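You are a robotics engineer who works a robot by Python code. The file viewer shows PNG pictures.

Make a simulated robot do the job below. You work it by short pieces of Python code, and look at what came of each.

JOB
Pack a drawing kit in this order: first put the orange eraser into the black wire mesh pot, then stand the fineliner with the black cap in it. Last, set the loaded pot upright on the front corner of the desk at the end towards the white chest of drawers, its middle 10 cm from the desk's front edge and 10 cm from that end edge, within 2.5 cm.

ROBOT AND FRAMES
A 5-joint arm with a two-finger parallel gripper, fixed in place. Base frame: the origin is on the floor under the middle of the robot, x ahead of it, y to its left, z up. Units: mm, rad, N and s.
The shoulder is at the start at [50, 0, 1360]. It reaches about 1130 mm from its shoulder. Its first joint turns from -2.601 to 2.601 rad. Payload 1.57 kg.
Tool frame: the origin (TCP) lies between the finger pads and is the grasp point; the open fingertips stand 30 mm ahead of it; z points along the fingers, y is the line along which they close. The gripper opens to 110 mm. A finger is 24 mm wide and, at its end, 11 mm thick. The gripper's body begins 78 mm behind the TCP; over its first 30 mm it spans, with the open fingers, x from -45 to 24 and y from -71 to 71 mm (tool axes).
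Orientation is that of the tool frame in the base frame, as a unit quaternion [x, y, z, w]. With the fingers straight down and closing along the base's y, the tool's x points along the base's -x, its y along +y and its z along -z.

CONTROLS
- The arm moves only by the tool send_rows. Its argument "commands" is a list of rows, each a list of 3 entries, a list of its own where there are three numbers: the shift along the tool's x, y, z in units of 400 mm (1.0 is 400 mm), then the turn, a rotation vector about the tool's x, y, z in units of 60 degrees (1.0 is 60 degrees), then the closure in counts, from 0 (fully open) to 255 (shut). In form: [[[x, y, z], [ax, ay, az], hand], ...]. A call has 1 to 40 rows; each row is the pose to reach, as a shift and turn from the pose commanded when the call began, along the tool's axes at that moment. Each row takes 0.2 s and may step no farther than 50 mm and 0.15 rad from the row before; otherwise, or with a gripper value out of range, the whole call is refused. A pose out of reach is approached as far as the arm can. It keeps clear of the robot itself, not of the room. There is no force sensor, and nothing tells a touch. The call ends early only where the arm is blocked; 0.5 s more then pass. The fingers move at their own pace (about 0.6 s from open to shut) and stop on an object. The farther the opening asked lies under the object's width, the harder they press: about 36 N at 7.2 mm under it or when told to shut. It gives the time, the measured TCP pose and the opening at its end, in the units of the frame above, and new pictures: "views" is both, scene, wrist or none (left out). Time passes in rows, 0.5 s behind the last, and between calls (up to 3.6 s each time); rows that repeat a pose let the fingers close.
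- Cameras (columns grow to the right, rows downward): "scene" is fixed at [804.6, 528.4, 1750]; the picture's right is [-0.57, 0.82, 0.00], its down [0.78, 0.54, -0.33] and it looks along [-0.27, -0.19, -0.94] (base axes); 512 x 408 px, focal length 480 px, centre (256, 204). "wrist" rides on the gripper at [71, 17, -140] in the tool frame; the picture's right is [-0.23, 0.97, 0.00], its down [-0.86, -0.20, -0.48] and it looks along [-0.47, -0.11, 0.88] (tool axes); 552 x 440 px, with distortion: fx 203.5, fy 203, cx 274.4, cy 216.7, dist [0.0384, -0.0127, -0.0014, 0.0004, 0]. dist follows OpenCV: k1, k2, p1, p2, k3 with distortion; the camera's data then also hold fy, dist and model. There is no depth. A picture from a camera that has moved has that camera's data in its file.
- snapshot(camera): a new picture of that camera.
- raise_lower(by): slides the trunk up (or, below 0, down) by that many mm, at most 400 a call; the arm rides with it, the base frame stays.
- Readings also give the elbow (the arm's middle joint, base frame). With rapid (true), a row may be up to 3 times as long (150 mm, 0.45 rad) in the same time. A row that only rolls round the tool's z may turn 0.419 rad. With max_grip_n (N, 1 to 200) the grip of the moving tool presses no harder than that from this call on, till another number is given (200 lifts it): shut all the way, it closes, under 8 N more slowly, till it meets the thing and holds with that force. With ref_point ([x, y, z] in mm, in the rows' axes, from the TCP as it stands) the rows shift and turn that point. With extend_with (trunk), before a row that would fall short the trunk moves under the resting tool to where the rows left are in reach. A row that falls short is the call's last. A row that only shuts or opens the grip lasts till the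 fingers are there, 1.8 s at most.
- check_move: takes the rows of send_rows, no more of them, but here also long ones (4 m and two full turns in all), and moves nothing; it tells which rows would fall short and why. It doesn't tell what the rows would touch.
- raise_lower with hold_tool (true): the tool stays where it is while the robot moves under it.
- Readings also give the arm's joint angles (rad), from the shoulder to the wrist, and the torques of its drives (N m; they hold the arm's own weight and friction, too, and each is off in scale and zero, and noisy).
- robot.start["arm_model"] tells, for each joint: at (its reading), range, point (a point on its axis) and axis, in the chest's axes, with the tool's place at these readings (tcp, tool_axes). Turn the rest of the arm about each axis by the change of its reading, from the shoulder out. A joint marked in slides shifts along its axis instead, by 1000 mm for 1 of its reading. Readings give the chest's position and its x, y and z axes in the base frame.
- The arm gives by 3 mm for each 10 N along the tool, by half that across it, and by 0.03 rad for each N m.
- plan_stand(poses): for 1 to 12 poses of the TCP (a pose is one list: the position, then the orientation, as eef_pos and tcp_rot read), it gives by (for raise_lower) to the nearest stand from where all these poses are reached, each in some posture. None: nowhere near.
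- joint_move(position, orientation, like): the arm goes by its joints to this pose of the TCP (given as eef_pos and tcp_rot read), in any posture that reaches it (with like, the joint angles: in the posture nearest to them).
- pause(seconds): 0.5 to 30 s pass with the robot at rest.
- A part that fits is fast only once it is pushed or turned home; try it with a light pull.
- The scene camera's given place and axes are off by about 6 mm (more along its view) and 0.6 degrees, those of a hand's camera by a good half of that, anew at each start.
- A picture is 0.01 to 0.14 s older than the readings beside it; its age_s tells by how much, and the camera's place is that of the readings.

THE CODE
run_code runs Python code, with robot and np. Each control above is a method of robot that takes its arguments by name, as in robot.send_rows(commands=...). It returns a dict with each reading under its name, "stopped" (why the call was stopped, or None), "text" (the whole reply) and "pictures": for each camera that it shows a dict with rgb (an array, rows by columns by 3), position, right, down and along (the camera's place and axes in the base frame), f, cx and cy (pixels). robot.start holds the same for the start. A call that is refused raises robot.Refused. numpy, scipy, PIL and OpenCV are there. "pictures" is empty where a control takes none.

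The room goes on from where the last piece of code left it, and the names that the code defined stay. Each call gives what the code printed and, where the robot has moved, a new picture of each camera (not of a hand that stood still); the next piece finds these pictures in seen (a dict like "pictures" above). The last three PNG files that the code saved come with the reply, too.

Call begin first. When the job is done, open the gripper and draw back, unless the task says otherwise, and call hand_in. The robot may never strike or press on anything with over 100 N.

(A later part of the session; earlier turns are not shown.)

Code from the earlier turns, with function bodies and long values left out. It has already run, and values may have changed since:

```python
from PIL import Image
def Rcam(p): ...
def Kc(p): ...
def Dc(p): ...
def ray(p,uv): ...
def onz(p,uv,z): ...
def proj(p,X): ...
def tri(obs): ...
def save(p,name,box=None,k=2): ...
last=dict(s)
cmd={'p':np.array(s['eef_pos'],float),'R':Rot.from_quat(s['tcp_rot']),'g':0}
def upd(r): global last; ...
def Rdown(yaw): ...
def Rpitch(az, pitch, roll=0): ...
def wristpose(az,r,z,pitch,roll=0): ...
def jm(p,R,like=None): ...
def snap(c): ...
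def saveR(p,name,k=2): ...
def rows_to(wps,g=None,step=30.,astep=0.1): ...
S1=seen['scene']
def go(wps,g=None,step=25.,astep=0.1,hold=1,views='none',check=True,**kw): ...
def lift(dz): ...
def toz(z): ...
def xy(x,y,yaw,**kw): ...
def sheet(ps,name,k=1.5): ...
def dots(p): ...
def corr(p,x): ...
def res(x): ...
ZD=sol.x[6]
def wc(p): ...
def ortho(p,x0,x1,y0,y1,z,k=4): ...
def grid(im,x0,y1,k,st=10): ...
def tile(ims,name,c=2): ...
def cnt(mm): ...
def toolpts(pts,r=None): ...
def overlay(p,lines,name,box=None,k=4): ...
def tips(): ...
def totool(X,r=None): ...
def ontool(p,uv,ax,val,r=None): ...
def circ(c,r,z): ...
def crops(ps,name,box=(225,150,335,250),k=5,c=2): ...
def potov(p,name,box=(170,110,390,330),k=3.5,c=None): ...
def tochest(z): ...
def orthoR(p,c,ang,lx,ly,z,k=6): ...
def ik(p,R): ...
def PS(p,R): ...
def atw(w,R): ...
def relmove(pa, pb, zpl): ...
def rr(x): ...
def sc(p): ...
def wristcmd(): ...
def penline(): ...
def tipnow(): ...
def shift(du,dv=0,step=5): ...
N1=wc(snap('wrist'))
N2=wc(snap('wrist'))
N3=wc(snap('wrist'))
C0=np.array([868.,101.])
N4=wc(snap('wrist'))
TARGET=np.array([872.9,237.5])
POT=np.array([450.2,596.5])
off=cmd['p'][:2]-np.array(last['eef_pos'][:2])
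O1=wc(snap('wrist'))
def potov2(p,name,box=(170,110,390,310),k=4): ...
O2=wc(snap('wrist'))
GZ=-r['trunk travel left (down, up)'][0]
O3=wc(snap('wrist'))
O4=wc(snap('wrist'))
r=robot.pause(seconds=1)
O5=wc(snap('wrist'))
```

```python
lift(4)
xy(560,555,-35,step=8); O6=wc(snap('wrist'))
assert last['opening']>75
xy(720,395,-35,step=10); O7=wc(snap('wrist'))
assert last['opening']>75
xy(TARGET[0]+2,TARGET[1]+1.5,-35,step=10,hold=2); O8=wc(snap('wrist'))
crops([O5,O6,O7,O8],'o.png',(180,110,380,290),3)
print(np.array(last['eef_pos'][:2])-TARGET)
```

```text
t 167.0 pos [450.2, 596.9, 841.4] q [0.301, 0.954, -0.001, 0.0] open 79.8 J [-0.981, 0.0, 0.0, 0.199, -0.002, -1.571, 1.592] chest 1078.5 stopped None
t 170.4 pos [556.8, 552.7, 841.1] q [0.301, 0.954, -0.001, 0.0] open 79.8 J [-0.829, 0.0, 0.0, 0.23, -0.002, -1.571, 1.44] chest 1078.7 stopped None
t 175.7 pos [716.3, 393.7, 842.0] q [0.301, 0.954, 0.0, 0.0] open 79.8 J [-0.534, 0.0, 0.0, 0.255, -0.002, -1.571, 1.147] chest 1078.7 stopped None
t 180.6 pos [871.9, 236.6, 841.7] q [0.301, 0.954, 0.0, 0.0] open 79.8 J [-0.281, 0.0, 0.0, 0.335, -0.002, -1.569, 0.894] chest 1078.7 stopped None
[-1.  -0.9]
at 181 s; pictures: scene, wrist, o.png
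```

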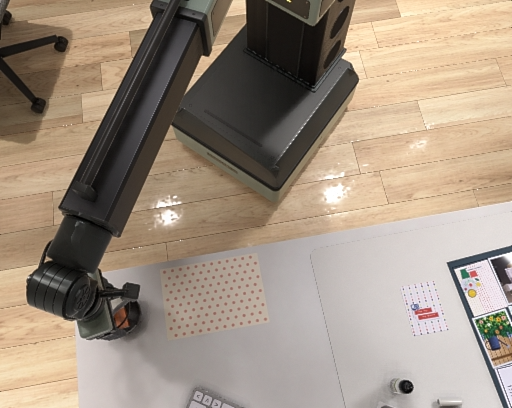

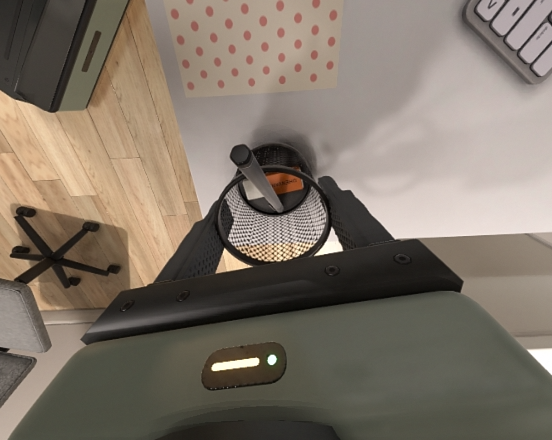

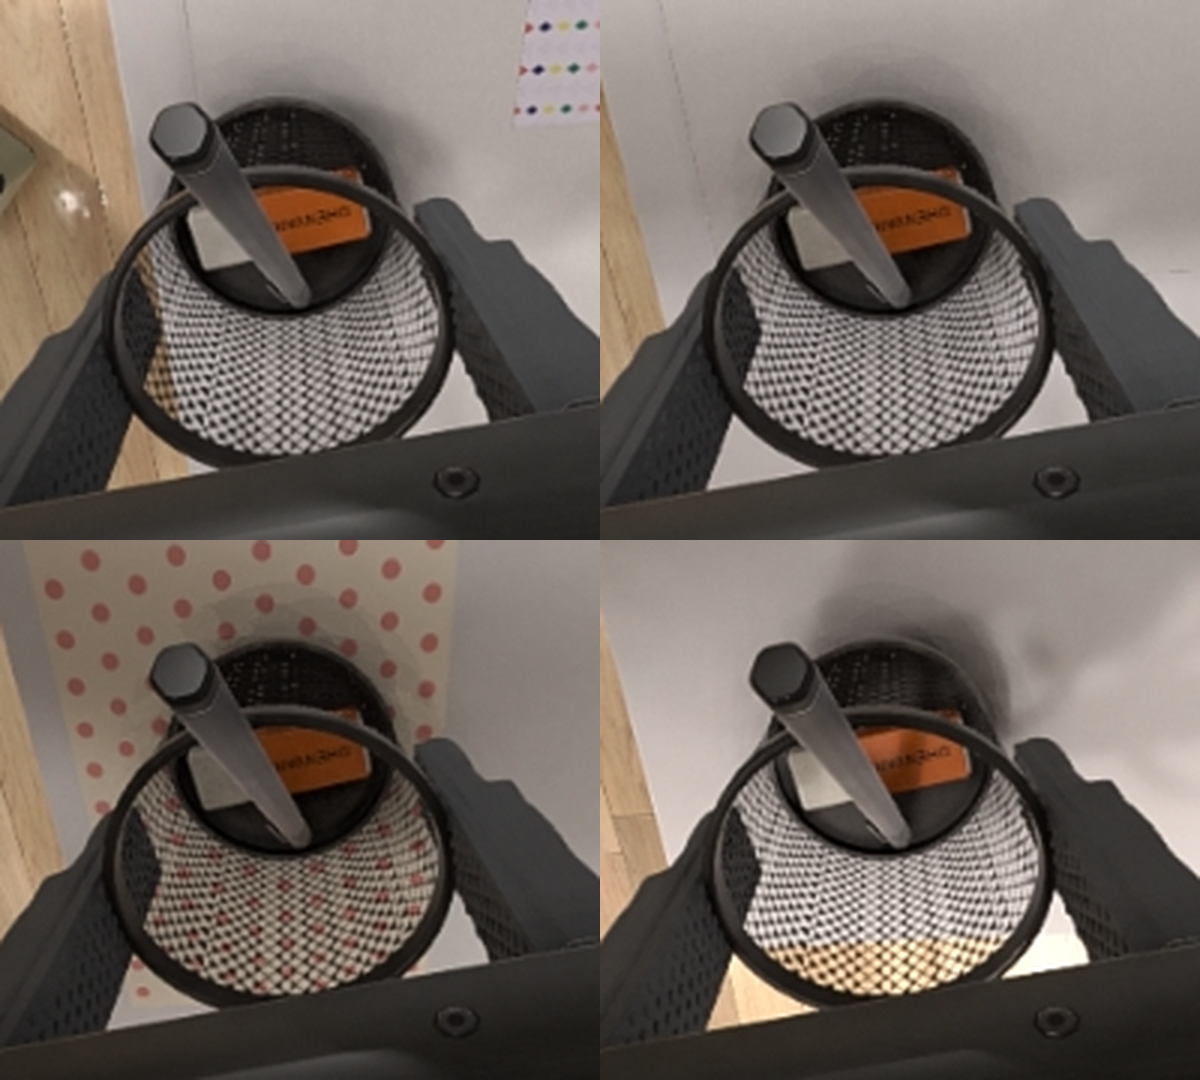

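```python
tr=-last['trunk travel left (down, up)'][0]; print(tr,GZ)
r=lift(GZ+3-tr); print(r['joint torques'],r['trunk travel left (down, up)'])
tr=-last['trunk travel left (down, up)'][0]
r=lift(GZ-0.8-tr); print(r['joint torques'],r['trunk travel left (down, up)'])
O9=wc(snap('wrist'))
go([(cmd['p'],cmd['R'])],g=cnt(88),hold=3)
go([(cmd['p'],cmd['R'])],g=0,hold=4)
O10=wc(snap('wrist'))
crops([O9,O10],'o.png',(180,110,380,290),3)
lift(140)
Z1=wc(snap('wrist'))
CORN=np.array([872.9,96.1])
tile([orthoR(Z1,CORN,45,(-20,180),(-20,180),z,3) for z in (ZD,838)],'z.png')
```

```text
574.0 558.0
t 181.4 pos [870.9, 236.0, 828.6] q [0.301, 0.954, 0.0, 0.001] open 79.8 J [-0.281, 0.0, 0.0, 0.335, -0.002, -1.571, 0.894] chest 1066.4 stopped None
[0.16, 0.23, 0.01, -0.2, 0.01, 0.03, 0.0] [-561.0, 409.0]
t 182.1 pos [872.1, 236.2, 823.7] q [0.301, 0.954, 0.0, 0.001] open 79.8 J [-0.281, 0.0, 0.0, 0.335, -0.002, -1.569, 0.894] chest 1061.6 stopped None
[0.11, 0.22, 0.01, 0.26, 0.01, 0.0, 0.0] [-557.0, 413.0]
t 183.2 pos [872.0, 236.5, 823.5] q [0.302, 0.953, 0.0, 0.001] open 87.8 J [-0.281, 0.0, 0.0, 0.335, -0.002, -1.571, 0.894] chest 1061.3 stopped None
t 184.8 pos [872.1, 236.6, 823.5] q [0.302, 0.953, 0.0, 0.001] open 109.6 J [-0.281, 0.0, 0.0, 0.335, -0.002, -1.571, 0.894] chest 1061.3 stopped None
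t 187.0 pos [871.8, 237.4, 963.3] q [0.302, 0.953, 0.0, 0.001] open 109.6 J [-0.283, 0.0, 0.0, 0.335, -0.002, -1.571, 0.894] chest 1202.2 stopped None
at 187 s; pictures: scene, wrist, o.png, z.png
```

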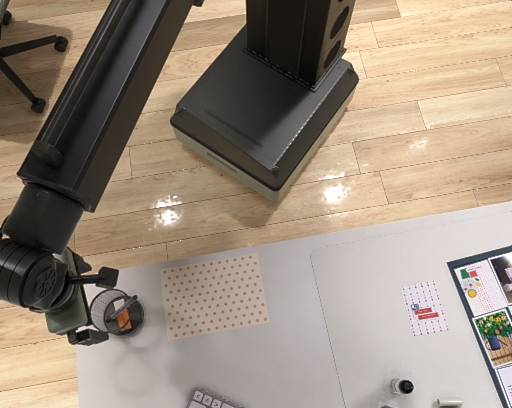

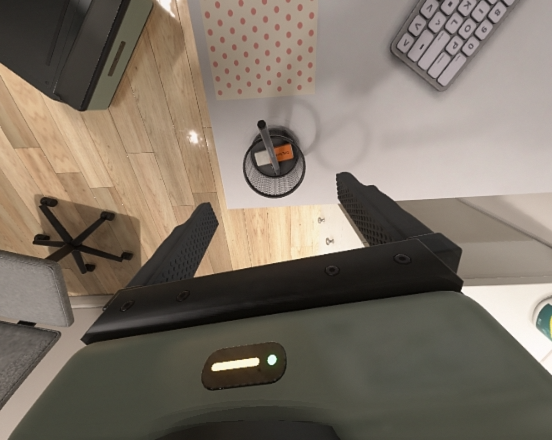

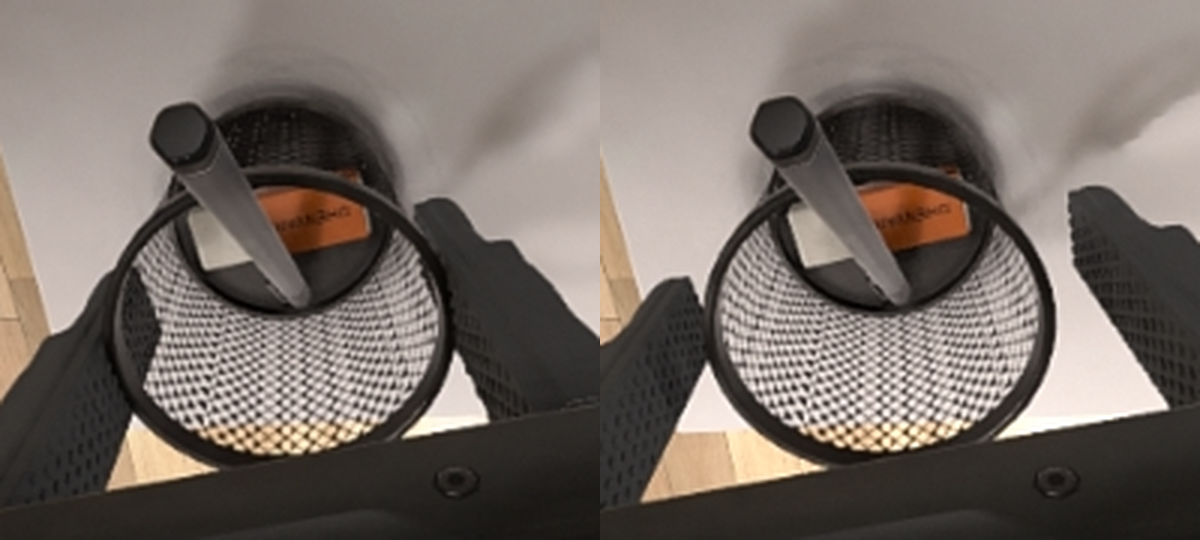

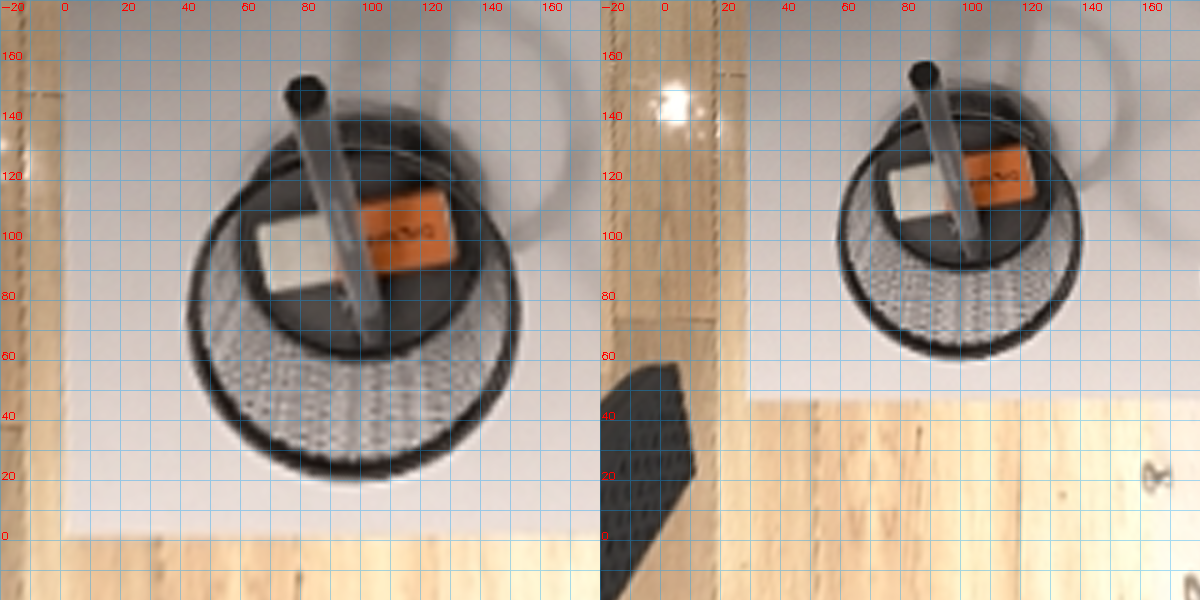

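```python
tochest(1350)
xy(520,330,35)
r=robot.pause(seconds=3); upd(r)
SF=snap('scene'); WF=snap('wrist')
tile([np.array(Image.fromarray(p['rgb']).crop((0,190,512,408)).resize((1280,545),Image.LANCZOS)) for p in (S1,SF)],'fin.png',1)
save(WF,'finw.png')
```

```text
t 189.0 pos [872.9, 237.3, 1113.9] q [0.302, 0.953, 0.0, 0.001] open 109.6 J [-0.281, 0.0, 0.0, 0.335, -0.002, -1.571, 0.894] chest 1352.2 stopped None
t 192.4 pos [518.7, 329.4, 1112.6] q [-0.3, 0.954, -0.001, 0.003] open 109.6 J [-0.616, 0.0, 0.0, 0.051, -0.005, -1.566, 0.007] chest 1350.6 stopped None
t 195.4 pos [518.8, 329.3, 1112.7] q [-0.3, 0.954, -0.001, 0.002] open 109.6 J [-0.614, 0.0, 0.0, 0.051, -0.003, -1.567, 0.009] chest 1350.6 stopped None
at 195 s; pictures: scene, wrist, fin.png, finw.png
```

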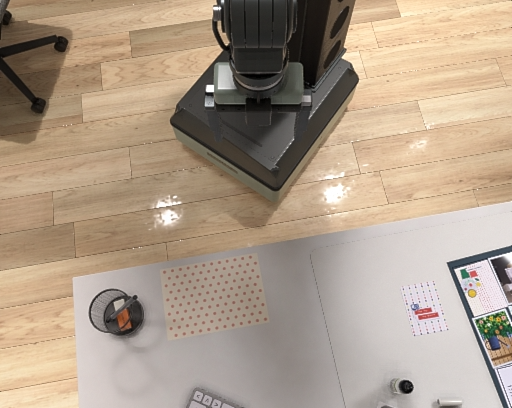

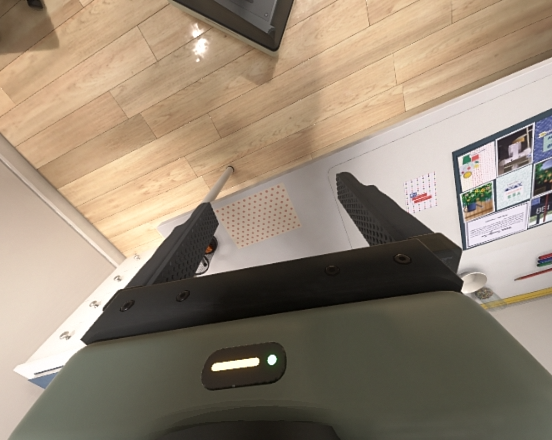

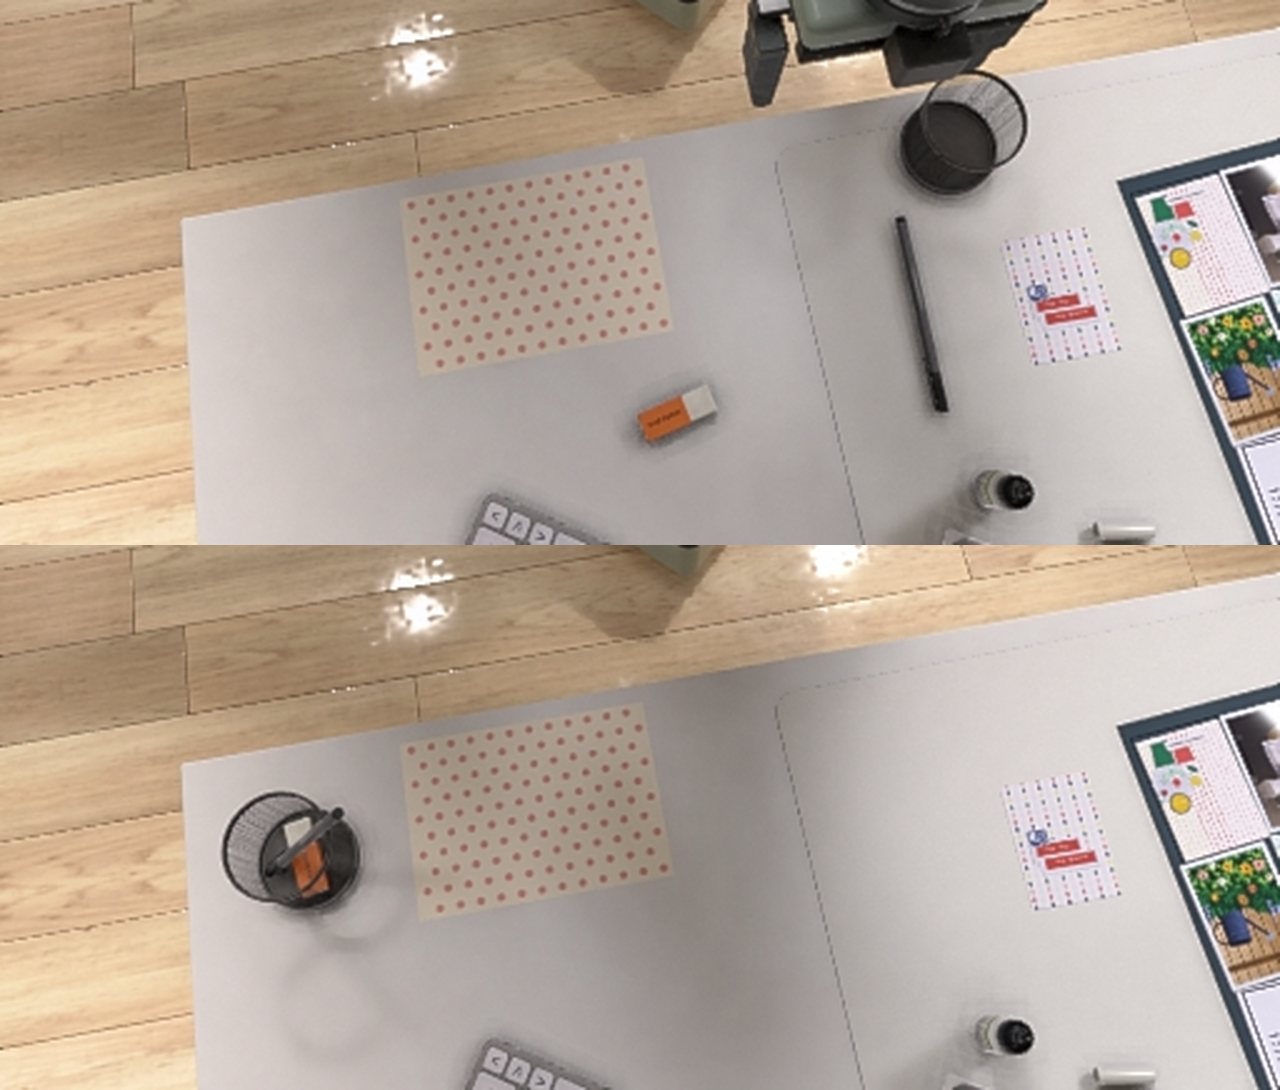

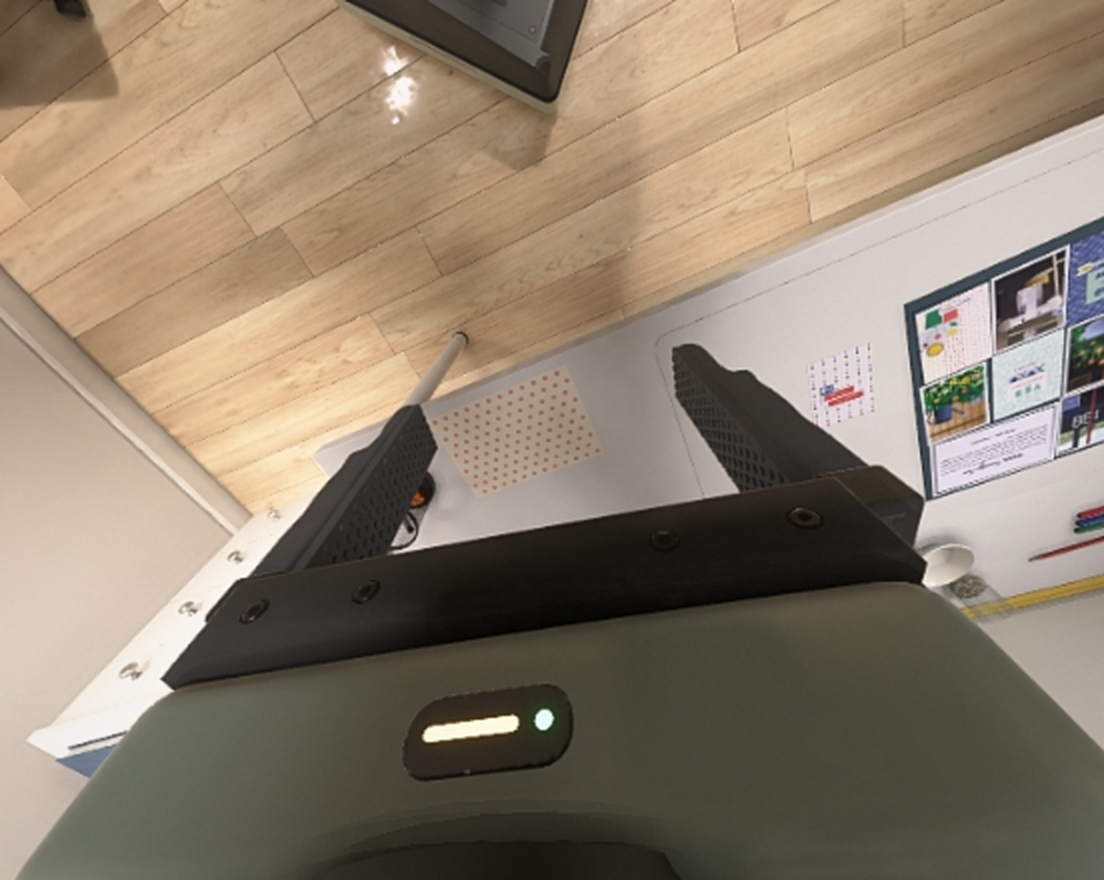

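Request:
hand_in()

```text
Handed in.
```

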